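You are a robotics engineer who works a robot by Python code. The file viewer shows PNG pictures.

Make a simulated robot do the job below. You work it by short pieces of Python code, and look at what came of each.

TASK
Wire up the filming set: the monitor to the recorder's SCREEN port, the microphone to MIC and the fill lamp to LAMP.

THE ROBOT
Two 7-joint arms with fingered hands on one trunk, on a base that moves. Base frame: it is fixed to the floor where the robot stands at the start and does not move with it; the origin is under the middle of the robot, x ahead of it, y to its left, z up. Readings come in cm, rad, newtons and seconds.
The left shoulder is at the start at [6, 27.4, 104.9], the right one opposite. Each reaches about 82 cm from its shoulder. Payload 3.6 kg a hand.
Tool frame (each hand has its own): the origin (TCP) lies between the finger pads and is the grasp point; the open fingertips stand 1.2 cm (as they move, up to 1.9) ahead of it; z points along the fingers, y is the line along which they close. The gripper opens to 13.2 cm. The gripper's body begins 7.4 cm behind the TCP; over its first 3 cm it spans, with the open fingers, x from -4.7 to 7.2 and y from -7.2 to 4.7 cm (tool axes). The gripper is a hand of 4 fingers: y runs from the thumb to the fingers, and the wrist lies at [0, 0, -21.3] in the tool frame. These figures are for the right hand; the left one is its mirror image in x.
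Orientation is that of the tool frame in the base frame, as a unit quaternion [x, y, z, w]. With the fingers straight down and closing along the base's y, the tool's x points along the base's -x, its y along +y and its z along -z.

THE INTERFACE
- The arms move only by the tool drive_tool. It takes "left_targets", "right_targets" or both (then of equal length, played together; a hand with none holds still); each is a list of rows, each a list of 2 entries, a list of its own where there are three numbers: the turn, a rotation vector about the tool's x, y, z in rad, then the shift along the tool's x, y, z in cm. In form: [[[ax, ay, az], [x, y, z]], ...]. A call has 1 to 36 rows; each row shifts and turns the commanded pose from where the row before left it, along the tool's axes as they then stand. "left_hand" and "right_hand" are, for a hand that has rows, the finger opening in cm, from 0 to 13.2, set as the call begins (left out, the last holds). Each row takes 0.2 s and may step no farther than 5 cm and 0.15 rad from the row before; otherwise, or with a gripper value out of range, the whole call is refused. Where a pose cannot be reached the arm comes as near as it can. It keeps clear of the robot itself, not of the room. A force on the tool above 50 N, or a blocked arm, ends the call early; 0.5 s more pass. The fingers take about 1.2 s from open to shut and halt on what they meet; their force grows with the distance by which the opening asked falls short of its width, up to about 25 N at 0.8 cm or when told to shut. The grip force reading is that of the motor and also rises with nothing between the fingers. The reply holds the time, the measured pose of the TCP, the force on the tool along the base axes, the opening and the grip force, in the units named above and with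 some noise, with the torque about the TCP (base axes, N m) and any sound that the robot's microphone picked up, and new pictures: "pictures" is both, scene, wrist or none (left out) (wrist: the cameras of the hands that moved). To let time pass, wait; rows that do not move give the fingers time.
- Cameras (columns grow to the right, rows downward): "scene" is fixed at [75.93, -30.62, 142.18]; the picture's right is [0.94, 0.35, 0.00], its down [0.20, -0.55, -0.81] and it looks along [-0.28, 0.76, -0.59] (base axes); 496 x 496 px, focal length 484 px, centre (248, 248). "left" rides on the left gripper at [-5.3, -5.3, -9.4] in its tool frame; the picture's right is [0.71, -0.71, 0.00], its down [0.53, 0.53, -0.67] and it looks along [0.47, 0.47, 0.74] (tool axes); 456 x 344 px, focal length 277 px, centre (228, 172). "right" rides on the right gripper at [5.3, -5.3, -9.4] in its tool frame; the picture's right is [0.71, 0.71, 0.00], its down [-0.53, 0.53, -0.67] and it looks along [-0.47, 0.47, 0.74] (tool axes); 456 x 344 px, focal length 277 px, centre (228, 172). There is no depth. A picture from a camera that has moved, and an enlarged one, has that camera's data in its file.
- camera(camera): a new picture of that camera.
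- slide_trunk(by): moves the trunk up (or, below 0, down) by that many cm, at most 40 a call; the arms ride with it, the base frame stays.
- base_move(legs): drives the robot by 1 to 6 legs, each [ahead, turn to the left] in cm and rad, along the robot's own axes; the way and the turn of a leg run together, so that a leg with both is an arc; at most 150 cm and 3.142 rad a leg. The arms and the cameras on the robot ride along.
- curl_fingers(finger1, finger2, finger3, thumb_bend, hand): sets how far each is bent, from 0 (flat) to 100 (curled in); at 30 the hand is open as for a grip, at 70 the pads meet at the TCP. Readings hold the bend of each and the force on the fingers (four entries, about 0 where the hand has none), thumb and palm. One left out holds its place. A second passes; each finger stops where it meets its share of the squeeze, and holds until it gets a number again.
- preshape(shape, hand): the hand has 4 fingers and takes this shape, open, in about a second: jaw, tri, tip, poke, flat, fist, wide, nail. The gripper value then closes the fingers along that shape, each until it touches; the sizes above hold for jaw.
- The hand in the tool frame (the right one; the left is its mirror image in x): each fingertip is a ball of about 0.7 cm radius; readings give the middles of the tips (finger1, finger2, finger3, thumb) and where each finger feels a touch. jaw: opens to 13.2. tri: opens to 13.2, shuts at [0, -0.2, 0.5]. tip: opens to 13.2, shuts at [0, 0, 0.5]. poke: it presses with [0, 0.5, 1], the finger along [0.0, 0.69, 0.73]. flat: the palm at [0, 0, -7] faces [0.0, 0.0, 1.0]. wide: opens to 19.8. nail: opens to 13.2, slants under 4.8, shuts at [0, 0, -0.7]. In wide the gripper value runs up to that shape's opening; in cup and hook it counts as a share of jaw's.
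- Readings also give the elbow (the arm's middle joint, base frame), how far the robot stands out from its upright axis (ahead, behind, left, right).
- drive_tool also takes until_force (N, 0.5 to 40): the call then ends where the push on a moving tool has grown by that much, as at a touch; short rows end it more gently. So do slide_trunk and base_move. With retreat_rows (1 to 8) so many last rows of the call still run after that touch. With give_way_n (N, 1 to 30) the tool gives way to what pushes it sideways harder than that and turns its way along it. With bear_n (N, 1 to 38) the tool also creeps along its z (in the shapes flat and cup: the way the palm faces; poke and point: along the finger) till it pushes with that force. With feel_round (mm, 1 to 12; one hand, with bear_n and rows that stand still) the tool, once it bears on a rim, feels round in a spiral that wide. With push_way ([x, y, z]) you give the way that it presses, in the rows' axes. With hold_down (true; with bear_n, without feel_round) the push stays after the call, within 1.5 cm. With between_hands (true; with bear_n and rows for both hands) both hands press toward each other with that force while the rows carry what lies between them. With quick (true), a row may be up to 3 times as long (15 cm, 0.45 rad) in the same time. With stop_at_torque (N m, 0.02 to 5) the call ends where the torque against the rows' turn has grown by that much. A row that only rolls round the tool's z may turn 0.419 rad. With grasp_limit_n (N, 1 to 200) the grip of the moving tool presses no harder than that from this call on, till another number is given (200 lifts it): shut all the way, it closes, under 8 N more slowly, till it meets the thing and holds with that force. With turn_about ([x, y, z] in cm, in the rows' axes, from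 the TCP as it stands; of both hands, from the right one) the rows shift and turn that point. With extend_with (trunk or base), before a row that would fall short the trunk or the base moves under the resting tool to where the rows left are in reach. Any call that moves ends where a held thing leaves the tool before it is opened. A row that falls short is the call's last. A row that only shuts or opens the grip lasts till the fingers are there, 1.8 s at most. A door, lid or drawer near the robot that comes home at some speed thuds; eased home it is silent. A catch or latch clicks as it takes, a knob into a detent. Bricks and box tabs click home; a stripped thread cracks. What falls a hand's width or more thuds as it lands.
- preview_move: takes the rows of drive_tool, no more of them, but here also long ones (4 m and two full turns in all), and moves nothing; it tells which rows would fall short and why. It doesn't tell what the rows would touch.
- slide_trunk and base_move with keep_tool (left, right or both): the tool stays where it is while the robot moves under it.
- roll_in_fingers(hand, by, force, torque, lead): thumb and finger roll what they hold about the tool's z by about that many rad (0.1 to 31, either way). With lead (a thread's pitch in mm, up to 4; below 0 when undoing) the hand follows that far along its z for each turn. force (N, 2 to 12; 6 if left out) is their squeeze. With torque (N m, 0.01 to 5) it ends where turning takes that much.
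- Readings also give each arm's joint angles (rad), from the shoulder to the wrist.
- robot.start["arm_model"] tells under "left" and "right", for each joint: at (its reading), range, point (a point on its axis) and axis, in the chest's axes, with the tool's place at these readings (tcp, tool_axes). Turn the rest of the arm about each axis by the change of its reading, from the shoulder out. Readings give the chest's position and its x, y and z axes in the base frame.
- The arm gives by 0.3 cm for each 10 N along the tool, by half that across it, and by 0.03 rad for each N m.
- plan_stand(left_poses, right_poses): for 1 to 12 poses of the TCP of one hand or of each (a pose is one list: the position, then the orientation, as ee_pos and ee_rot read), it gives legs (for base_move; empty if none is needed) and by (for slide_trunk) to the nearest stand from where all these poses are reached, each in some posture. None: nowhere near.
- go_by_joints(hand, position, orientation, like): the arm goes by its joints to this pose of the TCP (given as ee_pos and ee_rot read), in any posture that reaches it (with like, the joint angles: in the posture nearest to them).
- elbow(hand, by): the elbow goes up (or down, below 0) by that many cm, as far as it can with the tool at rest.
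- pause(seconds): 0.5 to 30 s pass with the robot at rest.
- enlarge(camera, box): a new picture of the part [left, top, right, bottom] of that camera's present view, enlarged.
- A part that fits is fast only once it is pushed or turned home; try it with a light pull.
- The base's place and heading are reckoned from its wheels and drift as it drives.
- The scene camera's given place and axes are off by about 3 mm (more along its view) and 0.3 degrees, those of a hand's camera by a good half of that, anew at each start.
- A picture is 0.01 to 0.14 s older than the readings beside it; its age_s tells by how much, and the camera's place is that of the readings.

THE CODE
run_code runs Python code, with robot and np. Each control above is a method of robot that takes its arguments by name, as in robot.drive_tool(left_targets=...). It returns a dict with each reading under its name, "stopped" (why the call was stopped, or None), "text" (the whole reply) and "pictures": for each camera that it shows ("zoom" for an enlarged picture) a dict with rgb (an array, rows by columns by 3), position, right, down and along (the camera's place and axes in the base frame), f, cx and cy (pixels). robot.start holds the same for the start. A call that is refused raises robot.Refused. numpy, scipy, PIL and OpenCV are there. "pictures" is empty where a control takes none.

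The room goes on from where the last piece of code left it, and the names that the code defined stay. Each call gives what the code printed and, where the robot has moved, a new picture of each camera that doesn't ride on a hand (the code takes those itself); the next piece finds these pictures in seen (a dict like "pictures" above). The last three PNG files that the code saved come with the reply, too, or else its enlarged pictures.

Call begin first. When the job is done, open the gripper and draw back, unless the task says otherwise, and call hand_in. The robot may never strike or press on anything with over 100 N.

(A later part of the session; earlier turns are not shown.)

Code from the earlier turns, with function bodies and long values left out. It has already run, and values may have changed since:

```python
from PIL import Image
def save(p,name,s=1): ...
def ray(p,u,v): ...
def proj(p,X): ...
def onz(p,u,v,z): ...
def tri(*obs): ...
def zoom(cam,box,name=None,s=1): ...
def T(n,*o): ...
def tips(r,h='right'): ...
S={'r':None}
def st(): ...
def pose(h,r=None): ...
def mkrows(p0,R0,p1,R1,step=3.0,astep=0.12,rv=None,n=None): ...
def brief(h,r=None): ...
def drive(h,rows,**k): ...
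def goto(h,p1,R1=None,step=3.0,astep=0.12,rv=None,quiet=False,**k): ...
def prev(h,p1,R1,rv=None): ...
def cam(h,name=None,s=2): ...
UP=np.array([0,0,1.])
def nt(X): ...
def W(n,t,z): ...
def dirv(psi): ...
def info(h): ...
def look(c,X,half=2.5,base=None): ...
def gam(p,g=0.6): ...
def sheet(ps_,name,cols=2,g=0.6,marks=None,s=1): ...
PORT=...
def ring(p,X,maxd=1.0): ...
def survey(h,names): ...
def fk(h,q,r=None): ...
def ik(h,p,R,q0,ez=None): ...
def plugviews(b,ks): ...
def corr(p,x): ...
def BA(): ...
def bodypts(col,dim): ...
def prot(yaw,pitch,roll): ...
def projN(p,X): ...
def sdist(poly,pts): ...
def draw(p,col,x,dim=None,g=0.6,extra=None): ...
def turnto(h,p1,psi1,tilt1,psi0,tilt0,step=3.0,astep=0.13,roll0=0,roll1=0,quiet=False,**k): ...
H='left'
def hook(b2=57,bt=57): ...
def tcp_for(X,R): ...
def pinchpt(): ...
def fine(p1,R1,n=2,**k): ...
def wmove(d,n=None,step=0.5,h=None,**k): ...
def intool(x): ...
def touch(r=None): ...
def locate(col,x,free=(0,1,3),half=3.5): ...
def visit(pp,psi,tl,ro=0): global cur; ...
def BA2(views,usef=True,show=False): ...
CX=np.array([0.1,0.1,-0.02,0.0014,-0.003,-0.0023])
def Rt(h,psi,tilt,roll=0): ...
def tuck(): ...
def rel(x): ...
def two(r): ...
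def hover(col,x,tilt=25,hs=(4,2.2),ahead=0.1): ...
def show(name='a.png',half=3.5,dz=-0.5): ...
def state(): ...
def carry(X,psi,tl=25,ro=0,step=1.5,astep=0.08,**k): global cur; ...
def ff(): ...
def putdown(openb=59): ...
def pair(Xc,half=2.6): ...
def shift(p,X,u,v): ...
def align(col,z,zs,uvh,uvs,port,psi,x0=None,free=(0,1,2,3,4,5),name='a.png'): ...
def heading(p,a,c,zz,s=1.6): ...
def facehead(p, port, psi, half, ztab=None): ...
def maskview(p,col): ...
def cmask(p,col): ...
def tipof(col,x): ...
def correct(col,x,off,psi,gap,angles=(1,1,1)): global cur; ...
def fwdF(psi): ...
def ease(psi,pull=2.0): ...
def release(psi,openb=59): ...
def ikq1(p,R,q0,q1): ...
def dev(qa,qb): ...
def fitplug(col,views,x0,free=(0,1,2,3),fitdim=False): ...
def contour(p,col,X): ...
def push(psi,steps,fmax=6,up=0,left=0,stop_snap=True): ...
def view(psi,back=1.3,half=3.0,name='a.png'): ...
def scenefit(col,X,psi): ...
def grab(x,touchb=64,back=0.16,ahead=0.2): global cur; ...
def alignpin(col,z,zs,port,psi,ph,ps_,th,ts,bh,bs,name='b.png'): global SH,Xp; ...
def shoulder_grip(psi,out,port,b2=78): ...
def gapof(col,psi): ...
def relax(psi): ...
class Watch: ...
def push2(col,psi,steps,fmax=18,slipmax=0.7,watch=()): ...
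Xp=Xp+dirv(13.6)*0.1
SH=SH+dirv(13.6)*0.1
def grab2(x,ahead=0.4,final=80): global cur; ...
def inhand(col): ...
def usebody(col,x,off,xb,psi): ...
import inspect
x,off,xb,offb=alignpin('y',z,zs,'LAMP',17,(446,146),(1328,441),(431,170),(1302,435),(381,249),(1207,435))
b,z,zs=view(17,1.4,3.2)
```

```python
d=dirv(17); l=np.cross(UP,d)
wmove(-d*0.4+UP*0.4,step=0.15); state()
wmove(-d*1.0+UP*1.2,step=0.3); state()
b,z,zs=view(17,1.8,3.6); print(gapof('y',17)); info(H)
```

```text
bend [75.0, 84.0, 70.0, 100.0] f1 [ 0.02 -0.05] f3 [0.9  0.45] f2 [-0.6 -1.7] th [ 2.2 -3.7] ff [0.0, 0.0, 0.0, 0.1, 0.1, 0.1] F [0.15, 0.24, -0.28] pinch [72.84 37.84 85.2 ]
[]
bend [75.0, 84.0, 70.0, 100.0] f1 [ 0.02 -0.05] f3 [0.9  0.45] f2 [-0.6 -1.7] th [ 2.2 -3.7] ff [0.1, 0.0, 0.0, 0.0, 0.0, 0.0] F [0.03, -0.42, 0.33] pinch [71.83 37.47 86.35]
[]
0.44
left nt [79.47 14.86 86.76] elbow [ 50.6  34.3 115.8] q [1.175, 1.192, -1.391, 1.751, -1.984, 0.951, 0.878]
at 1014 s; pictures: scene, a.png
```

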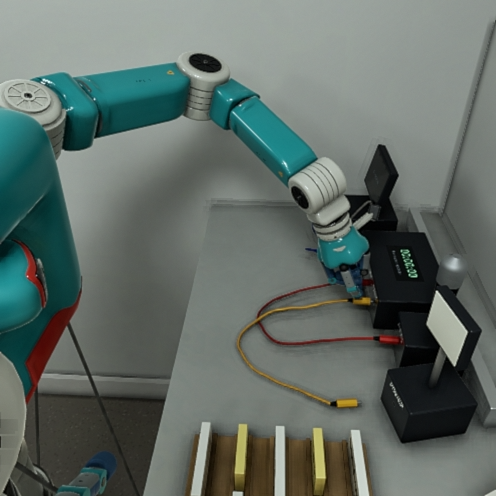

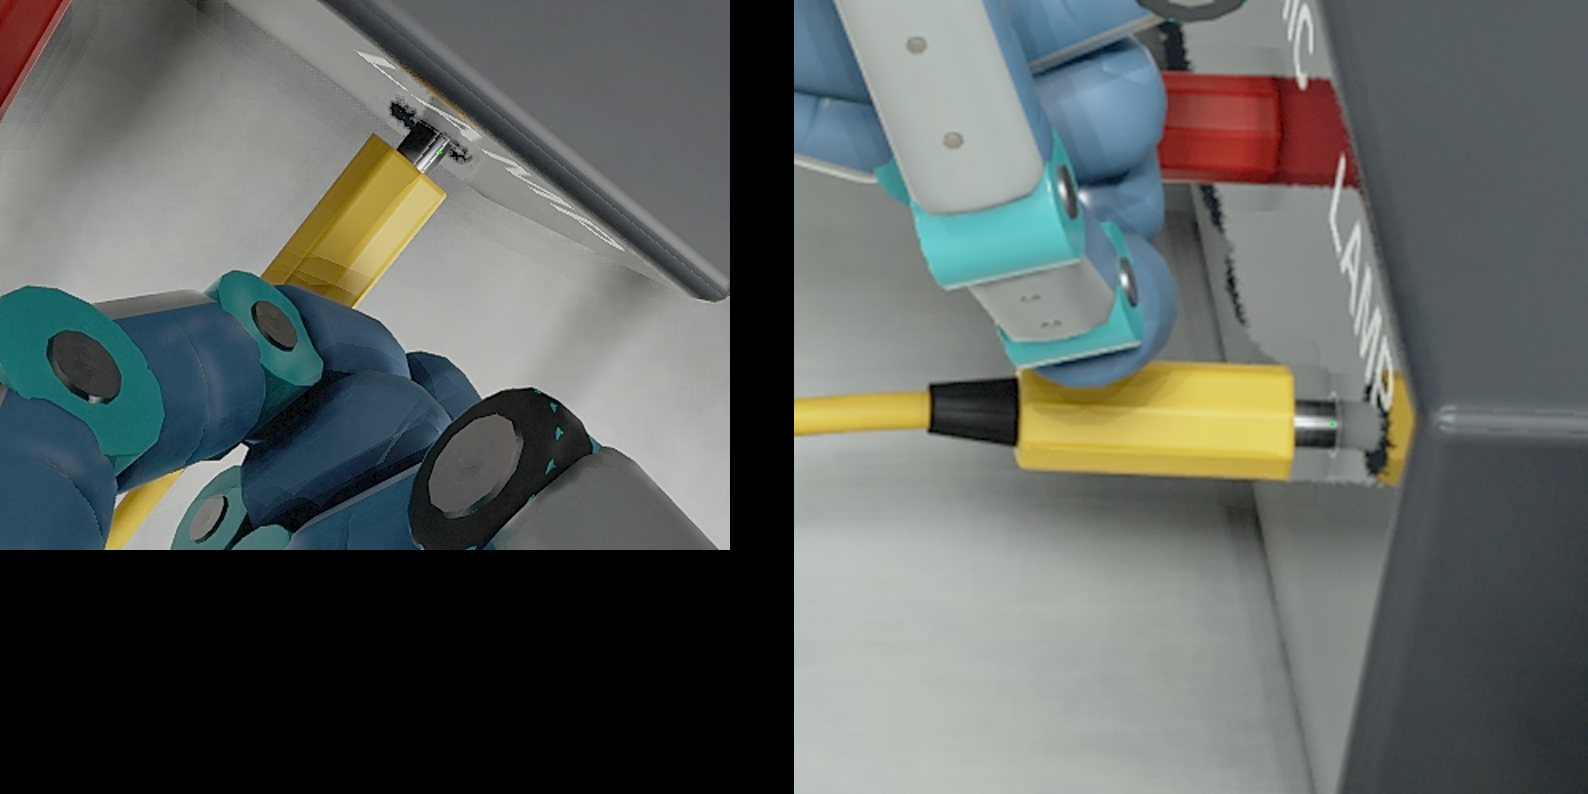

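```python
d=dirv(17); R1=Rt(H,17,25); X=Xp-d*(0.44+2.9+0.85); X[2]=PORT['LAMP'][2]
robot.curl_fingers(finger1=61,finger3=61,hand=H); st()
fine(tcp_for(X+UP*2,R1),R1,step=0.8); cur=(17,25,0); robot.pause(seconds=0.5); state()
b,z,zs=view(17,2.2,3.6); print(gapof('y',17))
```

```text
bend [61.0, 85.0, 61.0, 100.0] f1 [-2.24  0.51] f3 [2.19 0.56] f2 [-0.6 -1.7] th [ 2.2 -3.7] ff [0.1, 0.0, 0.0, 0.1, 0.0, 0.0] F [-0.48, 0.25, -0.43] pinch [70.78 36.66 86.09]
[]
0.44
at 1020 s; pictures: scene, a.png
```

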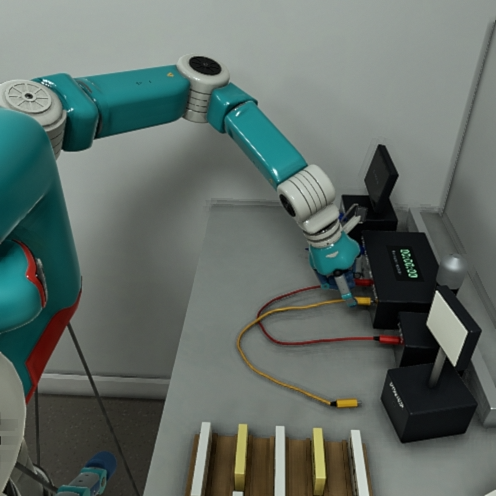

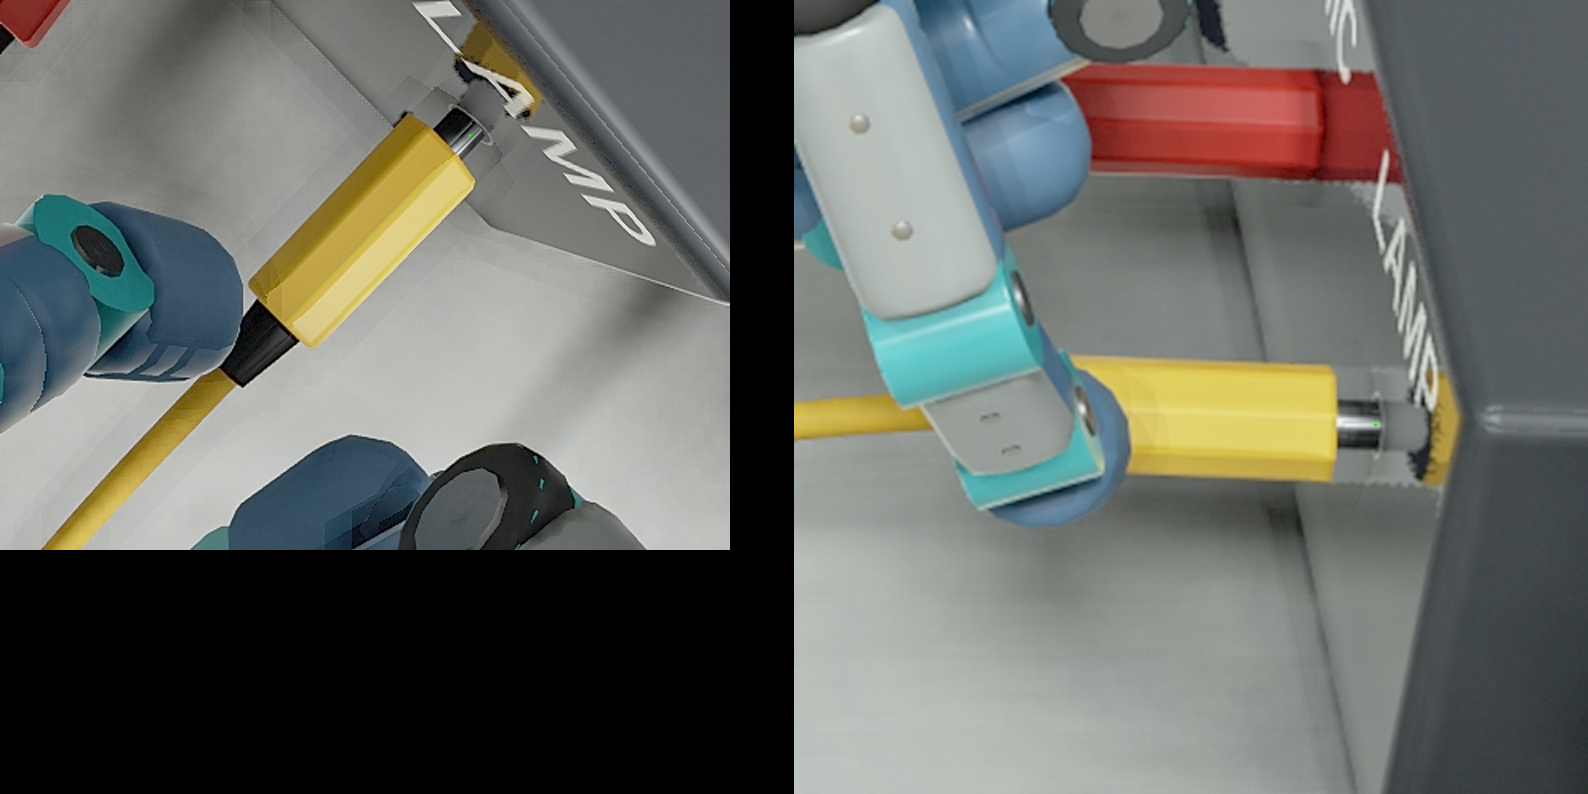

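```python
q=dict(zs); q['position']=zs['position']+SH
xx,_,e=fitplug('y',[z,q],np.r_[Xp-d*(0.44+1.45),17,0,0],free=(0,1,2,3,4,5)); print(xx,e,rel(xx))
X=xx[:3]-prot(*xx[3:6]).apply([1.45+0.85,0,0]); print(X, Xp-d*(0.44+2.9+0.85))
X[2]=PORT['LAMP'][2]-0.05
r=goto(H,tcp_for(X,R1),R1,step=0.3,until_force=2); state()
for bb in [66,70,78]: robot.curl_fingers(finger1=bb,finger3=bb,hand=H); state()
b,z,zs=view(17,2.4,3.8); print(gapof('y',17))
```

```text
[72.835 37.371 83.801 12.931  3.625 18.04 ] 0.007246971238779857 [ 2.17  0.09 -2.29]
[70.598 36.857 83.656] [70.691 36.48  84.009]
left pos [70.32 36.82 84.18] x [ 0.299 -0.954  0.001] z [ 0.405  0.126 -0.906] F [0.0, 1.2, 0.1] w 3.79 ff [0.1, 0.0, 0.0, 0.1, 0.0, 0.0] stop None
   err [-0.1   0.02 -0.19] 0.007
bend [61.0, 84.0, 61.0, 100.0] f1 [-2.24  0.51] f3 [2.19 0.56] f2 [-0.6 -1.7] th [ 2.2 -3.7] ff [0.0, 0.0, 0.0, 0.0, 0.0, 0.1] F [0.06, 0.2, -0.02] pinch [70.5  36.87 83.76]
[]
bend [66.0, 85.0, 66.0, 100.0] f1 [-1.26  0.49] f3 [1.38 0.55] f2 [-0.6 -1.7] th [ 2.2 -3.7] ff [0.0, 0.1, 0.0, 0.0, 0.0, 0.1] F [-0.01, -0.09, -0.17] pinch [70.5  36.86 83.77]
[]
bend [69.0, 84.0, 69.0, 100.0] f1 [-0.85  0.56] f3 [0.86 0.57] f2 [-0.6 -1.6] th [ 2.2 -3.7] ff [3.7, 0.0, 4.1, 0.0, 0.0, 0.0] F [0.06, -0.46, -0.04] pinch [70.5  36.86 83.77]
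['left_touch: [[-0.31, -0.05, 0.46], -, [0.28, -0.09, 0.47], -]']
bend [70.0, 85.0, 70.0, 100.0] f1 [-0.78  0.54] f3 [0.81 0.45] f2 [-0.7 -1.7] th [ 2.2 -3.7] ff [3.9, 0.0, 4.2, 0.0, 0.0, 0.0] F [0.4, 0.26, -0.36] pinch [70.52 36.87 83.76]
['left_touch: [[-0.29, -0.12, 0.51], -, [0.33, -0.14, 0.5], -]']
0.42
at 1027 s; pictures: scene, a.png
```

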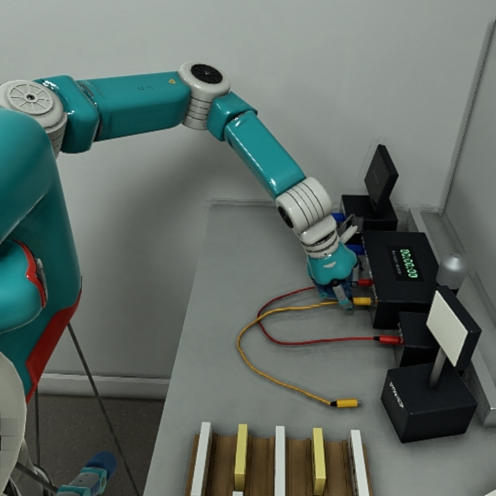

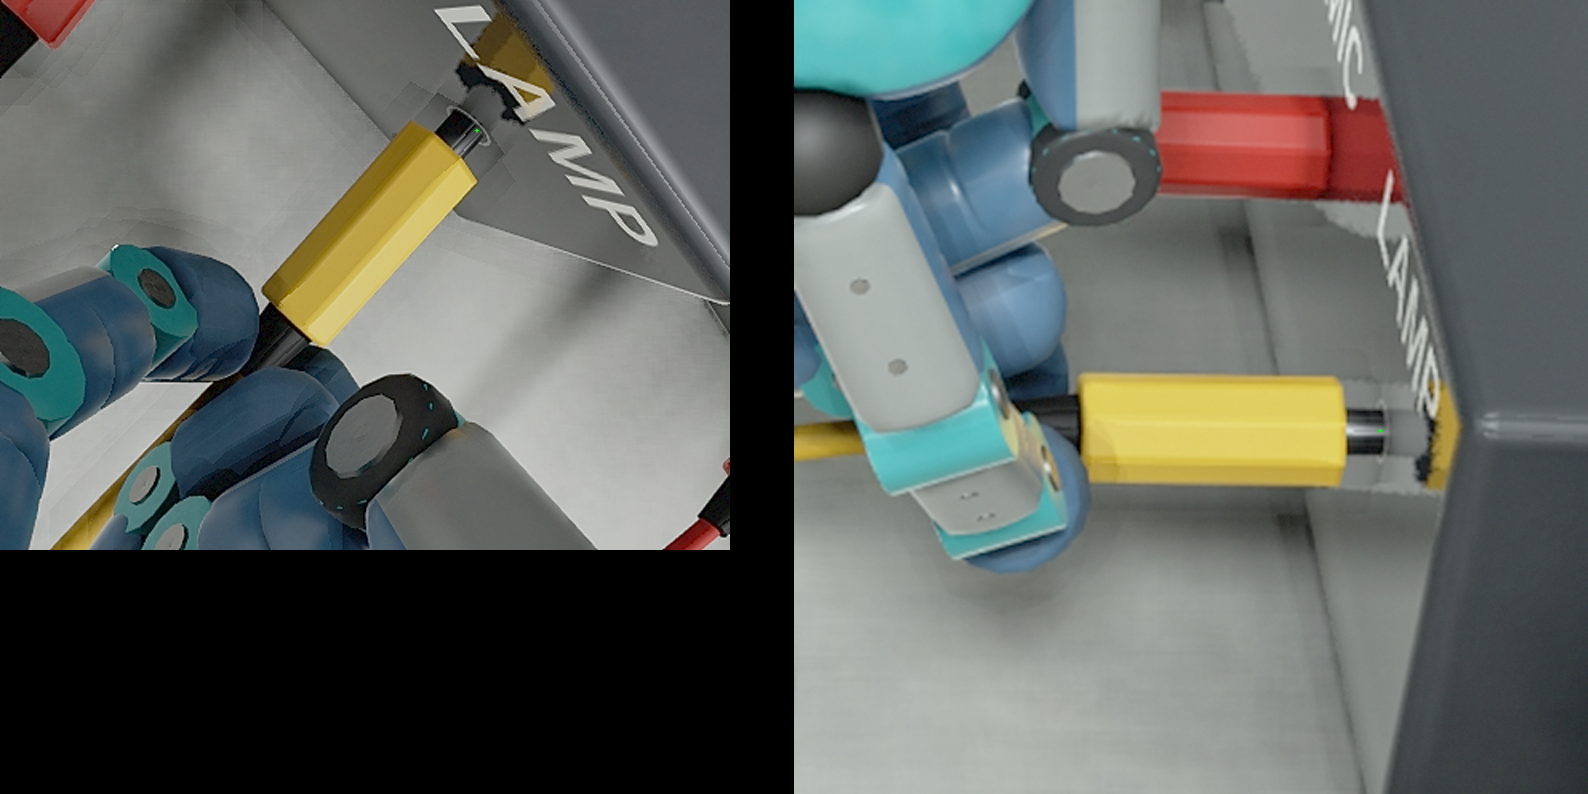

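```python
robot.curl_fingers(finger1=86,finger3=86,hand=H); state()
wmove(-l*0.25+UP*0.25,step=0.1); state()
sn=push2('y',17,[0.15]*12,fmax=17,slipmax=1.1)
b,z,zs=view(17,2.0,3.8)
```

```text
bend [70.0, 85.0, 70.0, 100.0] f1 [-0.79  0.43] f3 [0.81 0.45] f2 [-0.7 -1.7] th [ 2.2 -3.7] ff [4.1, 0.0, 4.3, 0.0, 0.0, 0.0] F [1.56, -0.05, -0.06] pinch [70.53 36.87 83.76]
['left_touch: [[-0.26, -0.2, 0.35], -, [0.36, -0.07, 0.4], -]']
bend [70.0, 85.0, 70.0, 100.0] f1 [-0.79  0.43] f3 [0.81 0.45] f2 [-0.7 -1.7] th [ 2.2 -3.8] ff [4.4, 0.1, 4.1, 0.0, 0.1, 0.0] F [0.52, 0.44, 0.0] pinch [70.48 36.46 84.02]
['left_touch: [[-0.38, -0.1, 0.41], -, [0.23, -0.14, 0.34], -]']
gap 0.36
0.15 F [-3.3 -0.3 -0.2] fwd -4.25 [4.5, 0.0, 4.6, 0.0, 0.0, 0.0] None []
['left_touch: [[-0.31, -0.05, 0.48], -, [0.36, -0.12, 0.42], -]']
     gap 0.36 slip 0.15 []
0.15 F [-3.6 -0.6  0. ] fwd -4.23 [4.6, 0.0, 4.6, 0.0, 0.0, 0.1] None []
['left_touch: [[-0.39, -0.12, 0.4], -, [0.29, -0.16, 0.39], -]']
     gap 0.36 slip 0.16 []
0.15 F [-6.  -0.1  0.4] fwd -4.2 [5.0, 0.1, 4.6, 0.1, 0.0, 0.0] None []
['left_touch: [[-0.36, -0.06, 0.4], -, [0.28, -0.15, 0.39], -]']
     gap 0.36 slip 0.2 []
0.15 F [-9.2 -0.4 -0.2] fwd -4.17 [5.3, 0.0, 5.1, 0.1, 0.1, 0.1] None []
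['left_touch: [[-0.45, -0.09, 0.33], -, [0.28, -0.09, 0.4], -]']
     gap 0.31 slip 0.18 []
0.15 F [-9.2 -0.3 -0.1] fwd -4.13 [5.3, 0.1, 5.0, 0.1, 0.0, 0.1] None []
['left_touch: [[-0.35, -0.05, 0.47], -, [0.23, -0.1, 0.41], -]']
     gap 0.28 slip 0.19 []
0.15 F [-11.8  -0.4  -0.6] fwd -3.78 [5.7, 0.0, 5.3, 0.0, 0.1, 0.0] None []
['left_touch: [[-0.43, -0.04, 0.38], -, [0.29, -0.07, 0.36], -]']
     gap 0.21 slip 0.46 []
0.15 F [-8.6 -0.1 -0.6] fwd -3.79 [5.2, 0.0, 5.3, 0.0, 0.0, 0.0] None ['heard: snap']
['left_touch: [[-0.3, -0.02, 0.51], -, [0.37, -0.08, 0.34], -]']
     gap -0.05 slip 0.2 []
at 1039 s; pictures: scene, a.png
```

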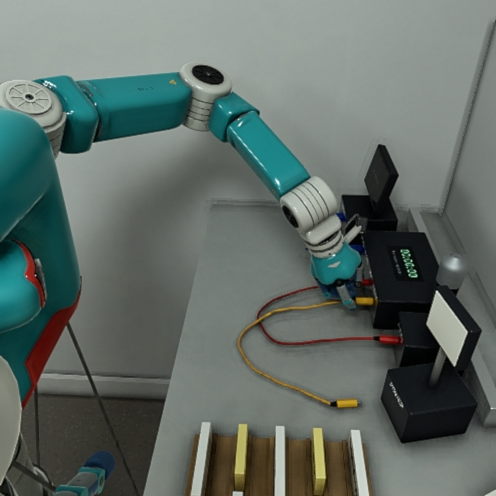

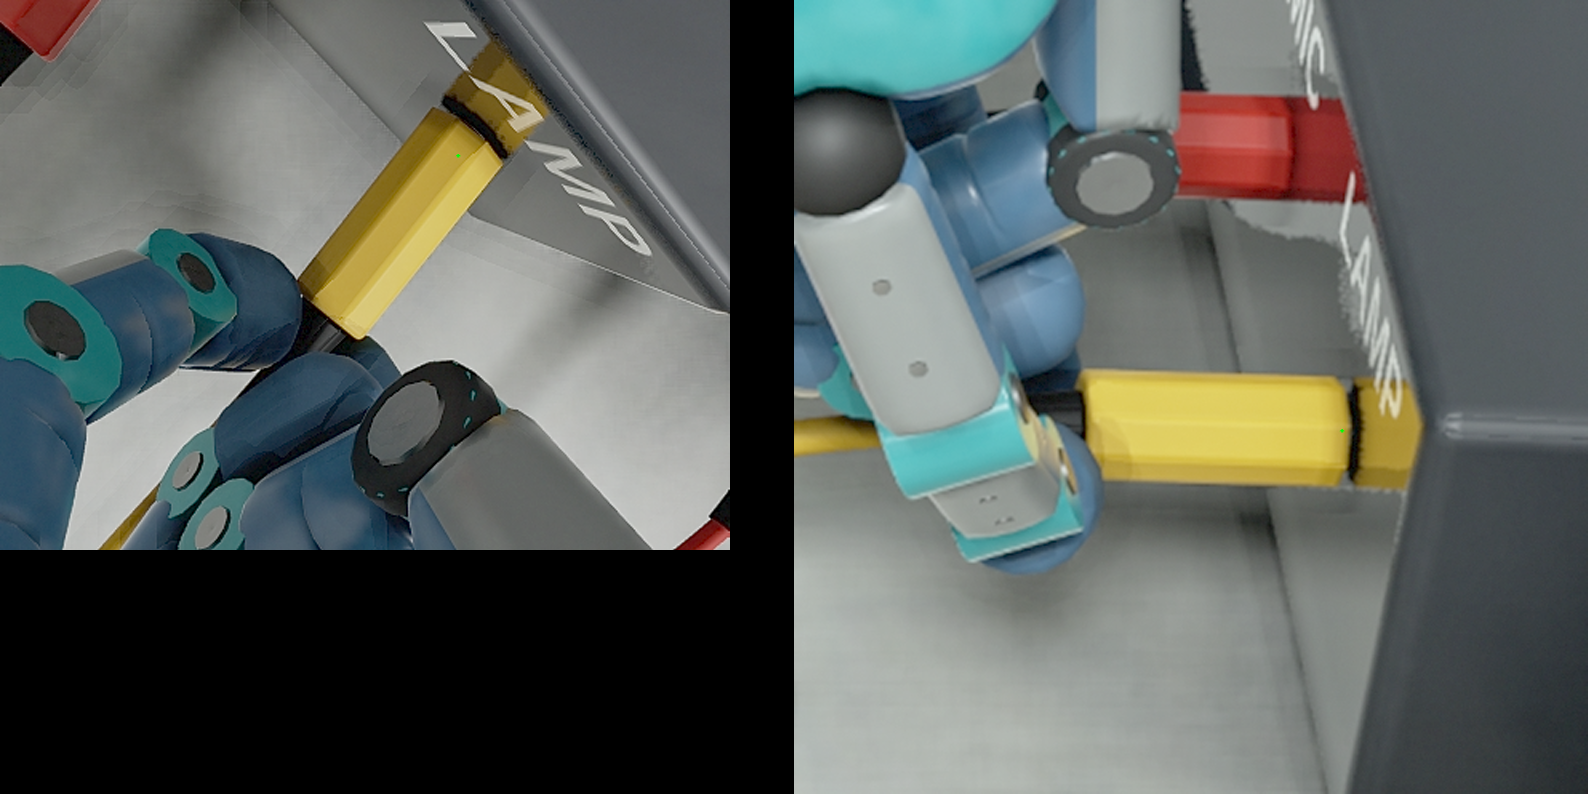

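```python
push(17,[0.12,0.12],fmax=12,stop_snap=False)
zs1=ease(17,pull=1.5)
release(17,openb=61)
zs2=look('scene',Xp-1.3*dirv(17),3.8)
sheet([zs1,zs2],'a.png',g=0.55,s=1.4)
```

```text
0.12 F [-9.4 -0.3 -0.4] fwd -3.51 [5.4, 0.0, 5.2, 0.0, 0.0, 0.0] None []
0.24 F [-11.3   0.6  -0.7] fwd -3.49 [6.0, 0.0, 5.3, 0.0, 0.0, 0.0] None []
['left_touch: [[-0.44, -0.05, 0.39], -, [0.29, -0.01, 0.35], -]']
  back 0.3 -6.4 -3.69
  back 0.6 -2.3 -3.74
  back 0.83 2.8 -3.58
rest [-3.11, -0.28, -1.27]
bend [64.0, 84.0, 64.0, 100.0] f1 [-1.68  0.47] f3 [1.68 0.56] f2 [-0.7 -1.7] th [ 2.2 -3.7] ff [0.0, 0.1, 0.1, 0.0, 0.0, 0.1] F [0.3, 0.02, -0.16] pinch [71.27 36.71 84.03]
[]
bend [61.0, 85.0, 61.0, 100.0] f1 [-2.07  0.47] f3 [2.14 0.55] f2 [-0.7 -1.7] th [ 2.2 -3.7] ff [0.0, 0.1, 0.1, 0.0, 0.0, 0.1] F [0.05, 0.18, 0.1] pinch [71.27 36.72 84.04]
[]
left pos [68.34 35.85 90.02] x [ 0.299 -0.954  0.001] z [ 0.405  0.126 -0.906] F [-0.16, 0.04, 0.2] w 3.77 ff [0.0, 0.0, 0.0, 0.0, 0.0, 0.1] stop None
at 1054 s; pictures: scene, a.png
```

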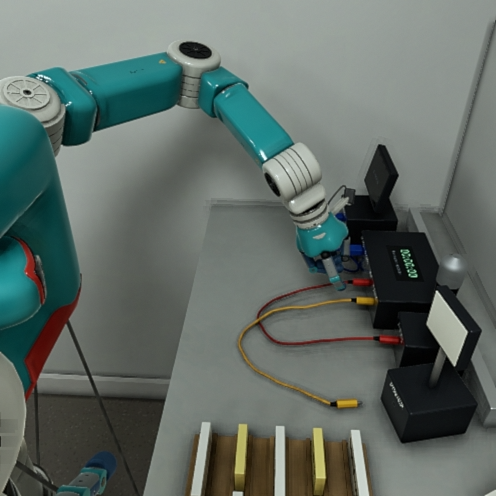

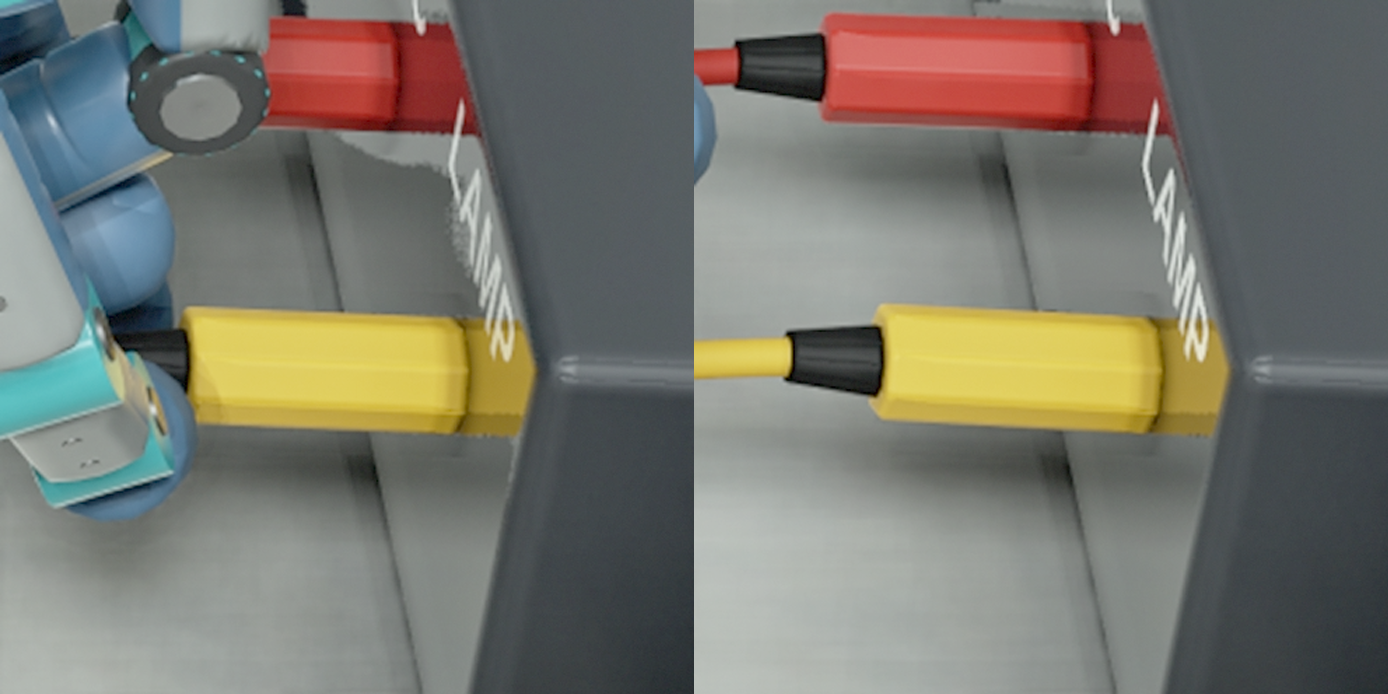

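```python
xa,im=scenefit('y',onz(cam('scene'),347,403,80.2),24)
print(xa, nt(xa[:3]), nt(PORT['POWER']))
zl=robot.enlarge(camera='scene',box=[320,270,490,440])['pictures']['zoom']
Image.fromarray(np.hstack([im if isinstance(im,np.ndarray) else im['rgb'],gam(zl,0.6)])).resize((1600,800),Image.BICUBIC).save('a.png')
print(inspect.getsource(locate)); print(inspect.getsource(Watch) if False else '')
```

```text
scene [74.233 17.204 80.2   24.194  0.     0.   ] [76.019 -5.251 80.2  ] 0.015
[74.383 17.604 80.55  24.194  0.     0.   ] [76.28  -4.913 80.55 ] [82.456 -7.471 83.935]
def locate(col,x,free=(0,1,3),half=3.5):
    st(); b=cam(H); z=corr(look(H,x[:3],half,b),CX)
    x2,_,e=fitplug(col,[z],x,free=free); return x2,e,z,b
at 1054 s; pictures: a.png
```

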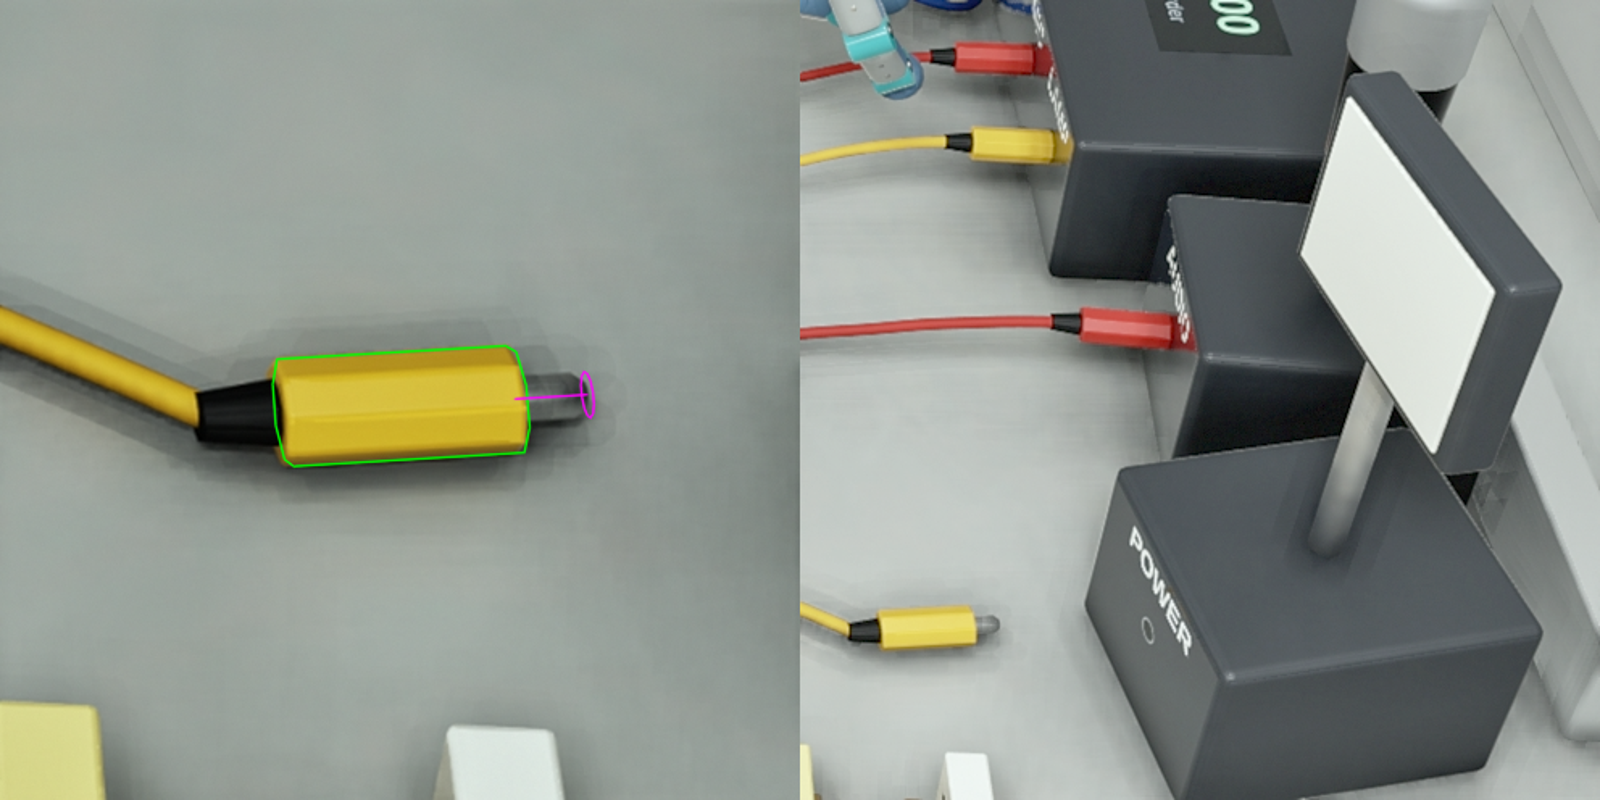

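```python
carry(W(72,8,97),20,step=1.5)
carry(W(72,-3,97),24,step=1.5); robot.pause(seconds=0.5); state(); info(H)
bh=corr(cam(H),CX); sb=cam('scene')
zs=robot.enlarge(camera='scene',box=[280,376,400,496])['pictures']['zoom']
sheet([bh,zs],'a.png',g=0.7,s=1.6)
```

```text
stop None err [-0.19  0.04 -0.07] 0.007 F [0.01, -0.2, 0.17]
left nt [71.64  8.09 97.34] elbow [ 50.4  33.9 120.1] q [1.323, 1.234, -1.265, 2.176, -1.984, 1.344, 1.37]
bend [61.0, 85.0, 61.0, 100.0] f1 [-2.07  0.47] f3 [2.14 0.55] f2 [-0.7 -1.7] th [ 2.2 -3.7] ff [0.0, 0.0, 0.1, 0.0, 0.1, 0.0]
stop None err [-0.1  -0.11  0.13] 0.006 F [0.52, 0.14, 0.17]
left nt [71.68 -3.1  97.54] elbow [ 57.9  24.  119.4] q [1.457, 0.859, -1.312, 2.042, -1.995, 1.52, 1.653]
bend [61.0, 85.0, 61.0, 100.0] f1 [-2.07  0.47] f3 [2.14 0.55] f2 [-0.7 -1.7] th [ 2.2 -3.7] ff [0.0, 0.1, 0.0, 0.0, 0.1, 0.1]
bend [61.0, 84.0, 61.0, 100.0] f1 [-2.07  0.47] f3 [2.14 0.55] f2 [-0.7 -1.7] th [ 2.2 -3.7] ff [0.0, 0.1, 0.1, 0.0, 0.1, 0.0] F [-0.17, 0.24, 0.09] pinch [69.63 18.08 97.12]
[]
left nt [71.69 -3.09 97.53] elbow [ 57.9  24.  119.4] q [1.457, 0.86, -1.312, 2.042, -1.995, 1.52, 1.653]
at 1060 s; pictures: scene, a.png
```

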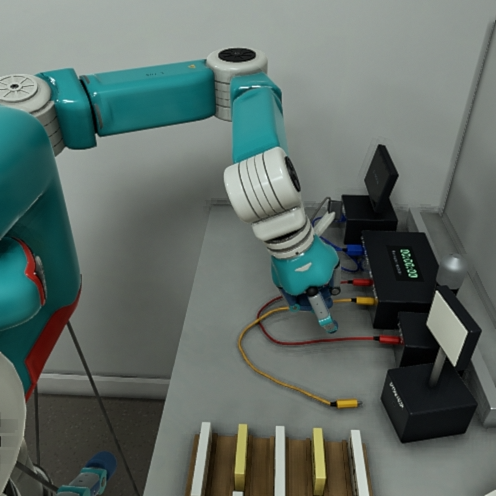

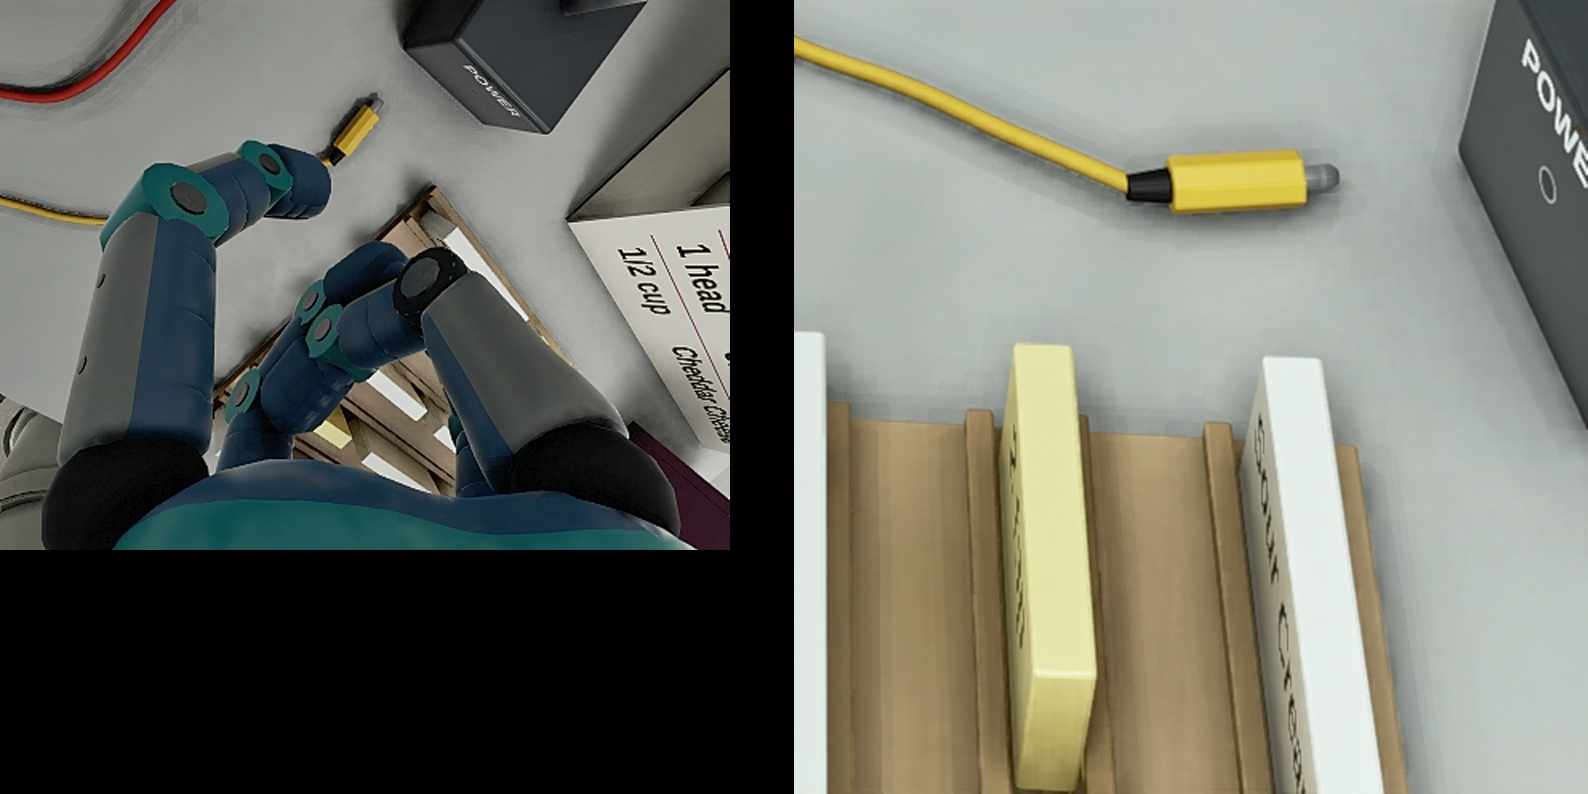

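```python
s=lambda a:(a[0]/1.6,a[1]/1.6); s2=lambda a:((a[0]-794)/1.6,a[1]/1.6)
q=dict(zs); q['position']=zs['position']+SH
for a,b_ in [((457,229),(1321,359)),((444,239),(1265,358)),((433,186),(1355,447))]:
    X,e=tri((bh,*s(a)),(q,*s2(b_))); print(nt(X).round(2),e)
for zz in (85,): print(nt(onz(q,*s2((1045,346)),zz)).round(1), nt(onz(q,*s2((810,333)),zz)).round(1))
print(nt(onz(bh,*s((570,220)),80)).round(1))
zz=corr(look(H,PORT['POWER']+[0,0,-1],7),CX); sheet([zz],'a.png',cols=1,g=0.5,s=2,marks=[PORT['POWER']]); print(facehead(bh,'POWER',29.6,(-4.2,4.2)))
```

```text
[ 76.5  -12.68  85.05] [0.02, 0.02]
[ 75.47 -12.63  84.93] [0.03, 0.03]
[ 77.93 -11.68  80.5 ] [0.05, 0.05]
[ 71.  -12.7  85. ] [ 66.3 -12.6  85. ]
[ 85.1 -22.7  80. ]
(np.float64(29.94), np.float64(-0.01), np.float64(0.01), 30)
at 1060 s; pictures: a.png
```

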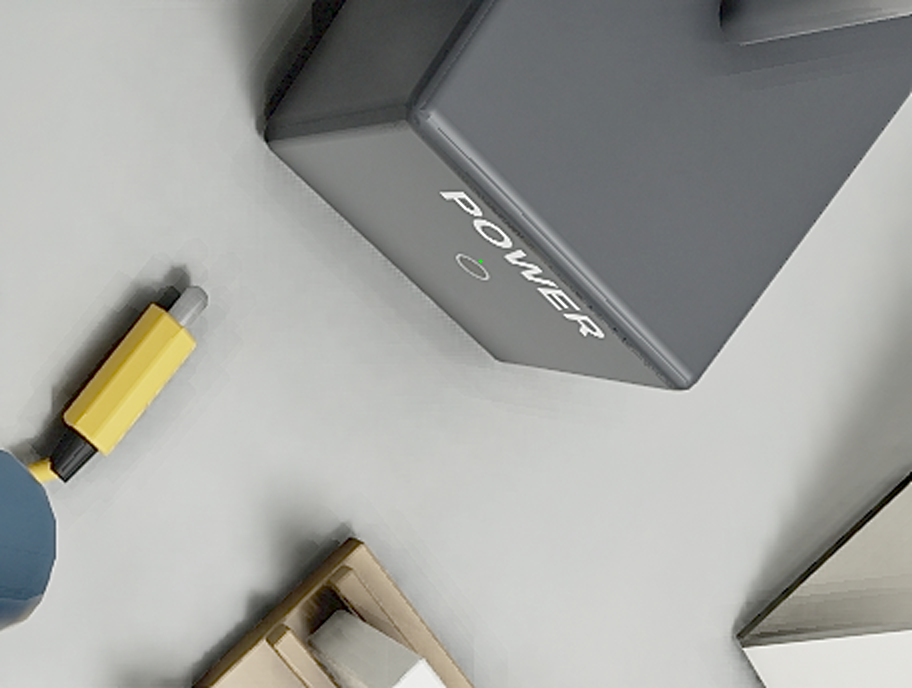

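```python
carry(xa[:3]+UP*9-dirv(xa[3])*0.5,xa[3],step=1.2)
xa,z,b=hover('y',xa); state(); info(H)
sheet([draw(z,'y',xa,g=0.6),look('scene',xa[:3]+UP*2,9)],'a.png',g=0.8,s=1.4)
```

```text
stop None err [0.43 0.05 0.07] 0.005 F [-0.22, 0.46, -0.04]
left nt [76.02 -5.08 90.03] elbow [ 59.   20.9 114.4] q [1.358, 0.712, -1.395, 1.805, -2.15, 1.398, 1.593]
bend [61.0, 85.0, 61.0, 100.0] f1 [-2.07  0.47] f3 [2.14 0.55] f2 [-0.7 -1.7] th [ 2.2 -3.7] ff [0.0, 0.0, 0.1, 0.0, 0.1, 0.0]
[74.394 17.274 80.55  24.128  0.     0.   ] 0.013 [-0.09 -0.32 -3.93]
[74.43  17.282 80.55  23.611  0.     0.   ] 0.016 [-0.05  0.17 -2.11]
bend [61.0, 85.0, 61.0, 100.0] f1 [-2.07  0.47] f3 [2.14 0.55] f2 [-0.7 -1.6] th [ 2.2 -3.7] ff [0.0, 0.0, 0.1, 0.1, 0.0, 0.1] F [0.21, 0.07, -0.03] pinch [74.54 17.16 82.66]
[]
left nt [76.11 -5.41 83.07] elbow [ 58.4  19.9 110. ] q [1.25, 0.639, -1.452, 1.702, -2.272, 1.304, 1.606]
at 1071 s; pictures: scene, a.png
```

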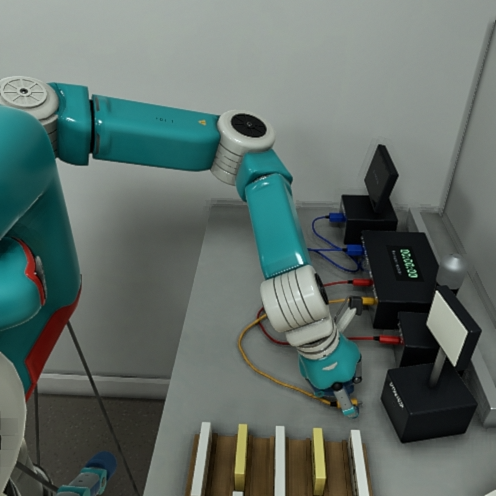

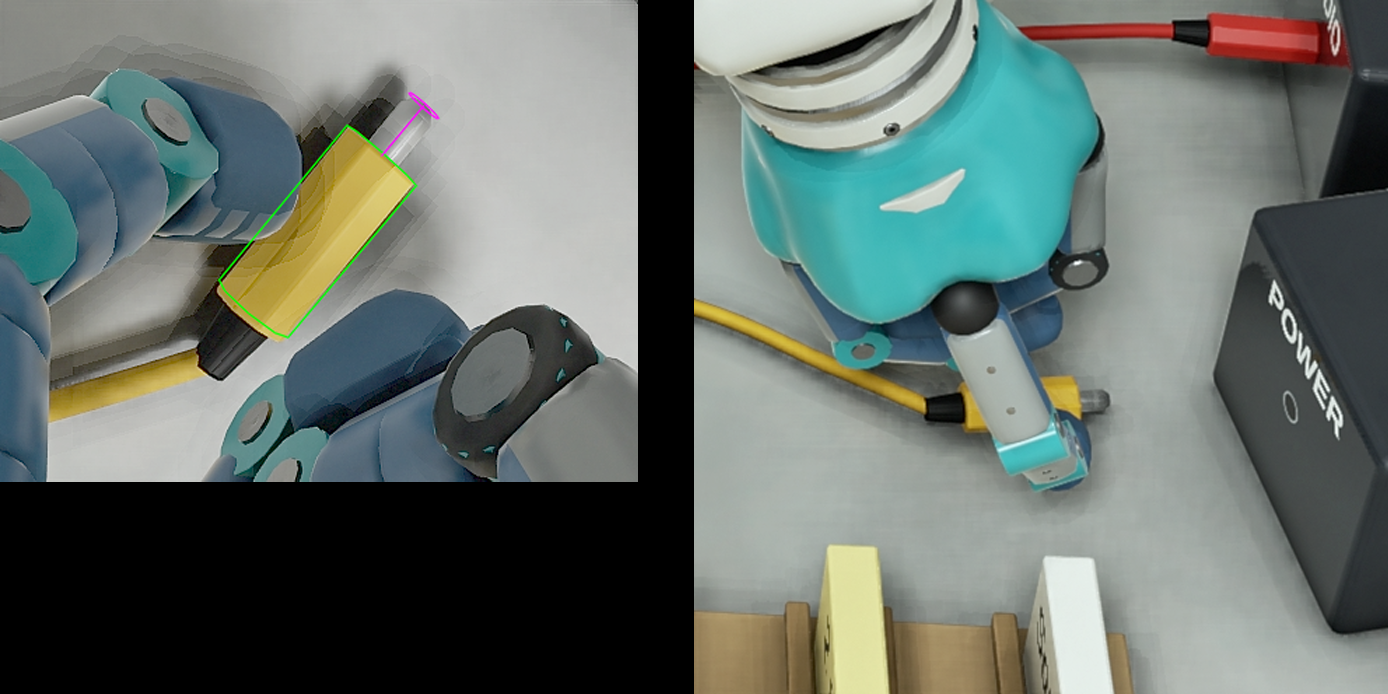

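```python
ok=grab2(xa,ahead=0.4,final=80); print(ok)
if ok: xi=inhand('y')
```

```text
stopped in row 23 (left hand): the force on the tool changed by as much as was asked; the commanded pose now lies on the row's line, as far along as the tool got
bend [64.0, 84.0, 64.0, 100.0] f1 [-1.57  0.49] f3 [1.68 0.51] f2 [-0.7 -1.6] th [ 2.2 -3.7] ff [2.1, 0.0, 0.0, 0.0, 0.0, 0.0] F [0.15, 0.3, 2.64] pinch [74.06 17.06 80.96]
['left_touch: [[-1.53, 0.4, 1.26], -, -, -]']
bend [65.0, 84.0, 64.0, 100.0] f1 [-1.4   0.53] f3 [1.68 0.51] f2 [-0.7 -1.6] th [ 2.2 -3.7] ff [0.3, 0.0, 0.0, 0.0, 0.1, 0.0] F [-0.66, 0.47, 2.37] pinch [74.02 17.2  80.8 ]
['left_touch: [[-1.24, 0.43, 1.31], -, -, -]']
bend [64.0, 85.0, 69.0, 100.0] f1 [-1.56  0.62] f3 [0.78 0.63] f2 [-0.7 -1.6] th [ 2.2 -3.7] ff [4.1, 0.1, 1.2, 0.0, 0.0, 0.0] F [-0.04, -1.02, 2.66] pinch [73.91 17.03 80.93]
['left_touch: [[-1.28, 0.3, 1.2], -, [0.26, 0.03, 0.72], -]']
bend [66.0, 84.0, 67.0, 100.0] f1 [-1.07  0.71] f3 [1.04 0.72] f2 [-0.7 -1.6] th [ 2.2 -3.7] ff [6.7, 0.0, 7.4, 0.1, 0.0, 0.0] F [-0.98, -0.78, 4.4] pinch [74.05 17.03 81.07]
['left_touch: [[-0.65, 0.11, 0.8], -, [0.61, 0.01, 0.86], -]']
bend [67.0, 84.0, 67.0, 100.0] f1 [-1.07  0.71] f3 [0.96 0.64] f2 [-0.7 -1.6] th [ 2.2 -3.7] ff [6.6, 0.1, 6.9, 0.0, 0.0, 0.0] F [-0.27, -0.44, 3.28] pinch [73.97 17.2  81.14]
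['left_touch: [[-0.62, 0.1, 0.67], -, [0.59, -0.06, 0.71], -]']
bend [67.0, 84.0, 67.0, 100.0] f1 [-1.07  0.71] f3 [0.96 0.64] f2 [-0.6 -1.7] th [ 2.3 -3.7] ff [5.5, 0.1, 5.2, 0.0, 0.0, 0.0] F [-0.14, 0.19, 0.15] pinch [74.   17.14 81.71]
['left_touch: [[-0.56, 0.07, 0.78], -, [0.63, 0.13, 0.81], -]']
bend [67.0, 84.0, 67.0, 100.0] f1 [-1.    0.63] f3 [0.96 0.64] f2 [-0.6 -1.8] th [ 2.2 -3.7] ff [6.2, 0.1, 5.9, 0.0, 0.0, 0.0] F [-0.02, -0.23, -0.43] pinch [74.   17.14 81.71]
['left_touch: [[-0.63, 0.06, 0.81], -, [0.61, 0.13, 0.79], -]']
True
in hand [ 0.38 -0.2  -0.4 ] [22.8 -2.3 14.4] 0.009
at 1089 s; pictures: scene, a.png
```

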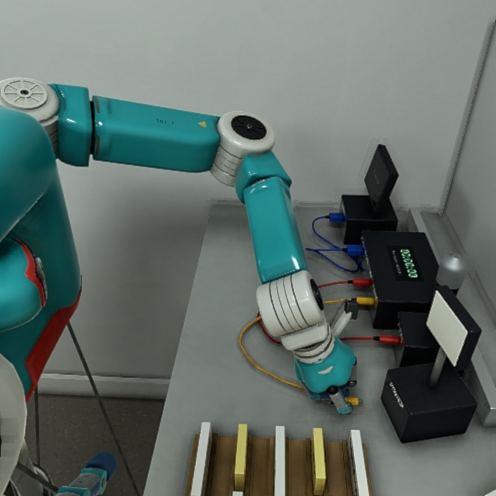

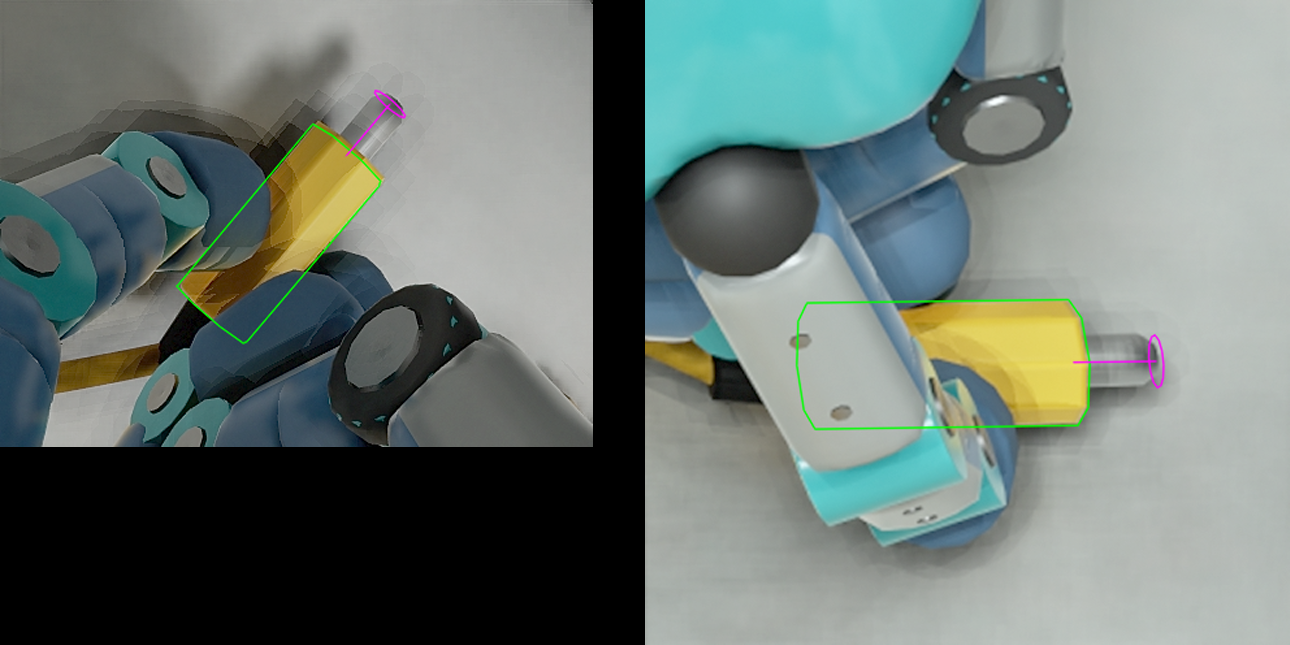

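```python
z0=corr(look(H,pinchpt(),3.0),CX)
robot.pause(seconds=6); state()
xi2=inhand('y')
z1=corr(look(H,pinchpt(),3.0),CX)
sheet([z0,z1],'b.png',g=0.6,s=1.6)
```

```text
bend [67.0, 85.0, 67.0, 100.0] f1 [-1.    0.63] f3 [0.96 0.64] f2 [-0.7 -1.7] th [ 2.2 -3.7] ff [6.2, 0.0, 6.0, 0.0, 0.1, 0.0] F [0.41, -0.01, -0.19] pinch [74.   17.14 81.71]
['left_touch: [[-0.62, 0.07, 0.86], -, [0.58, 0.06, 0.83], -]']
in hand [ 0.37 -0.2  -0.4 ] [22.8 -2.3 14.2] 0.009
at 1096 s; pictures: scene, a.png, b.png
```

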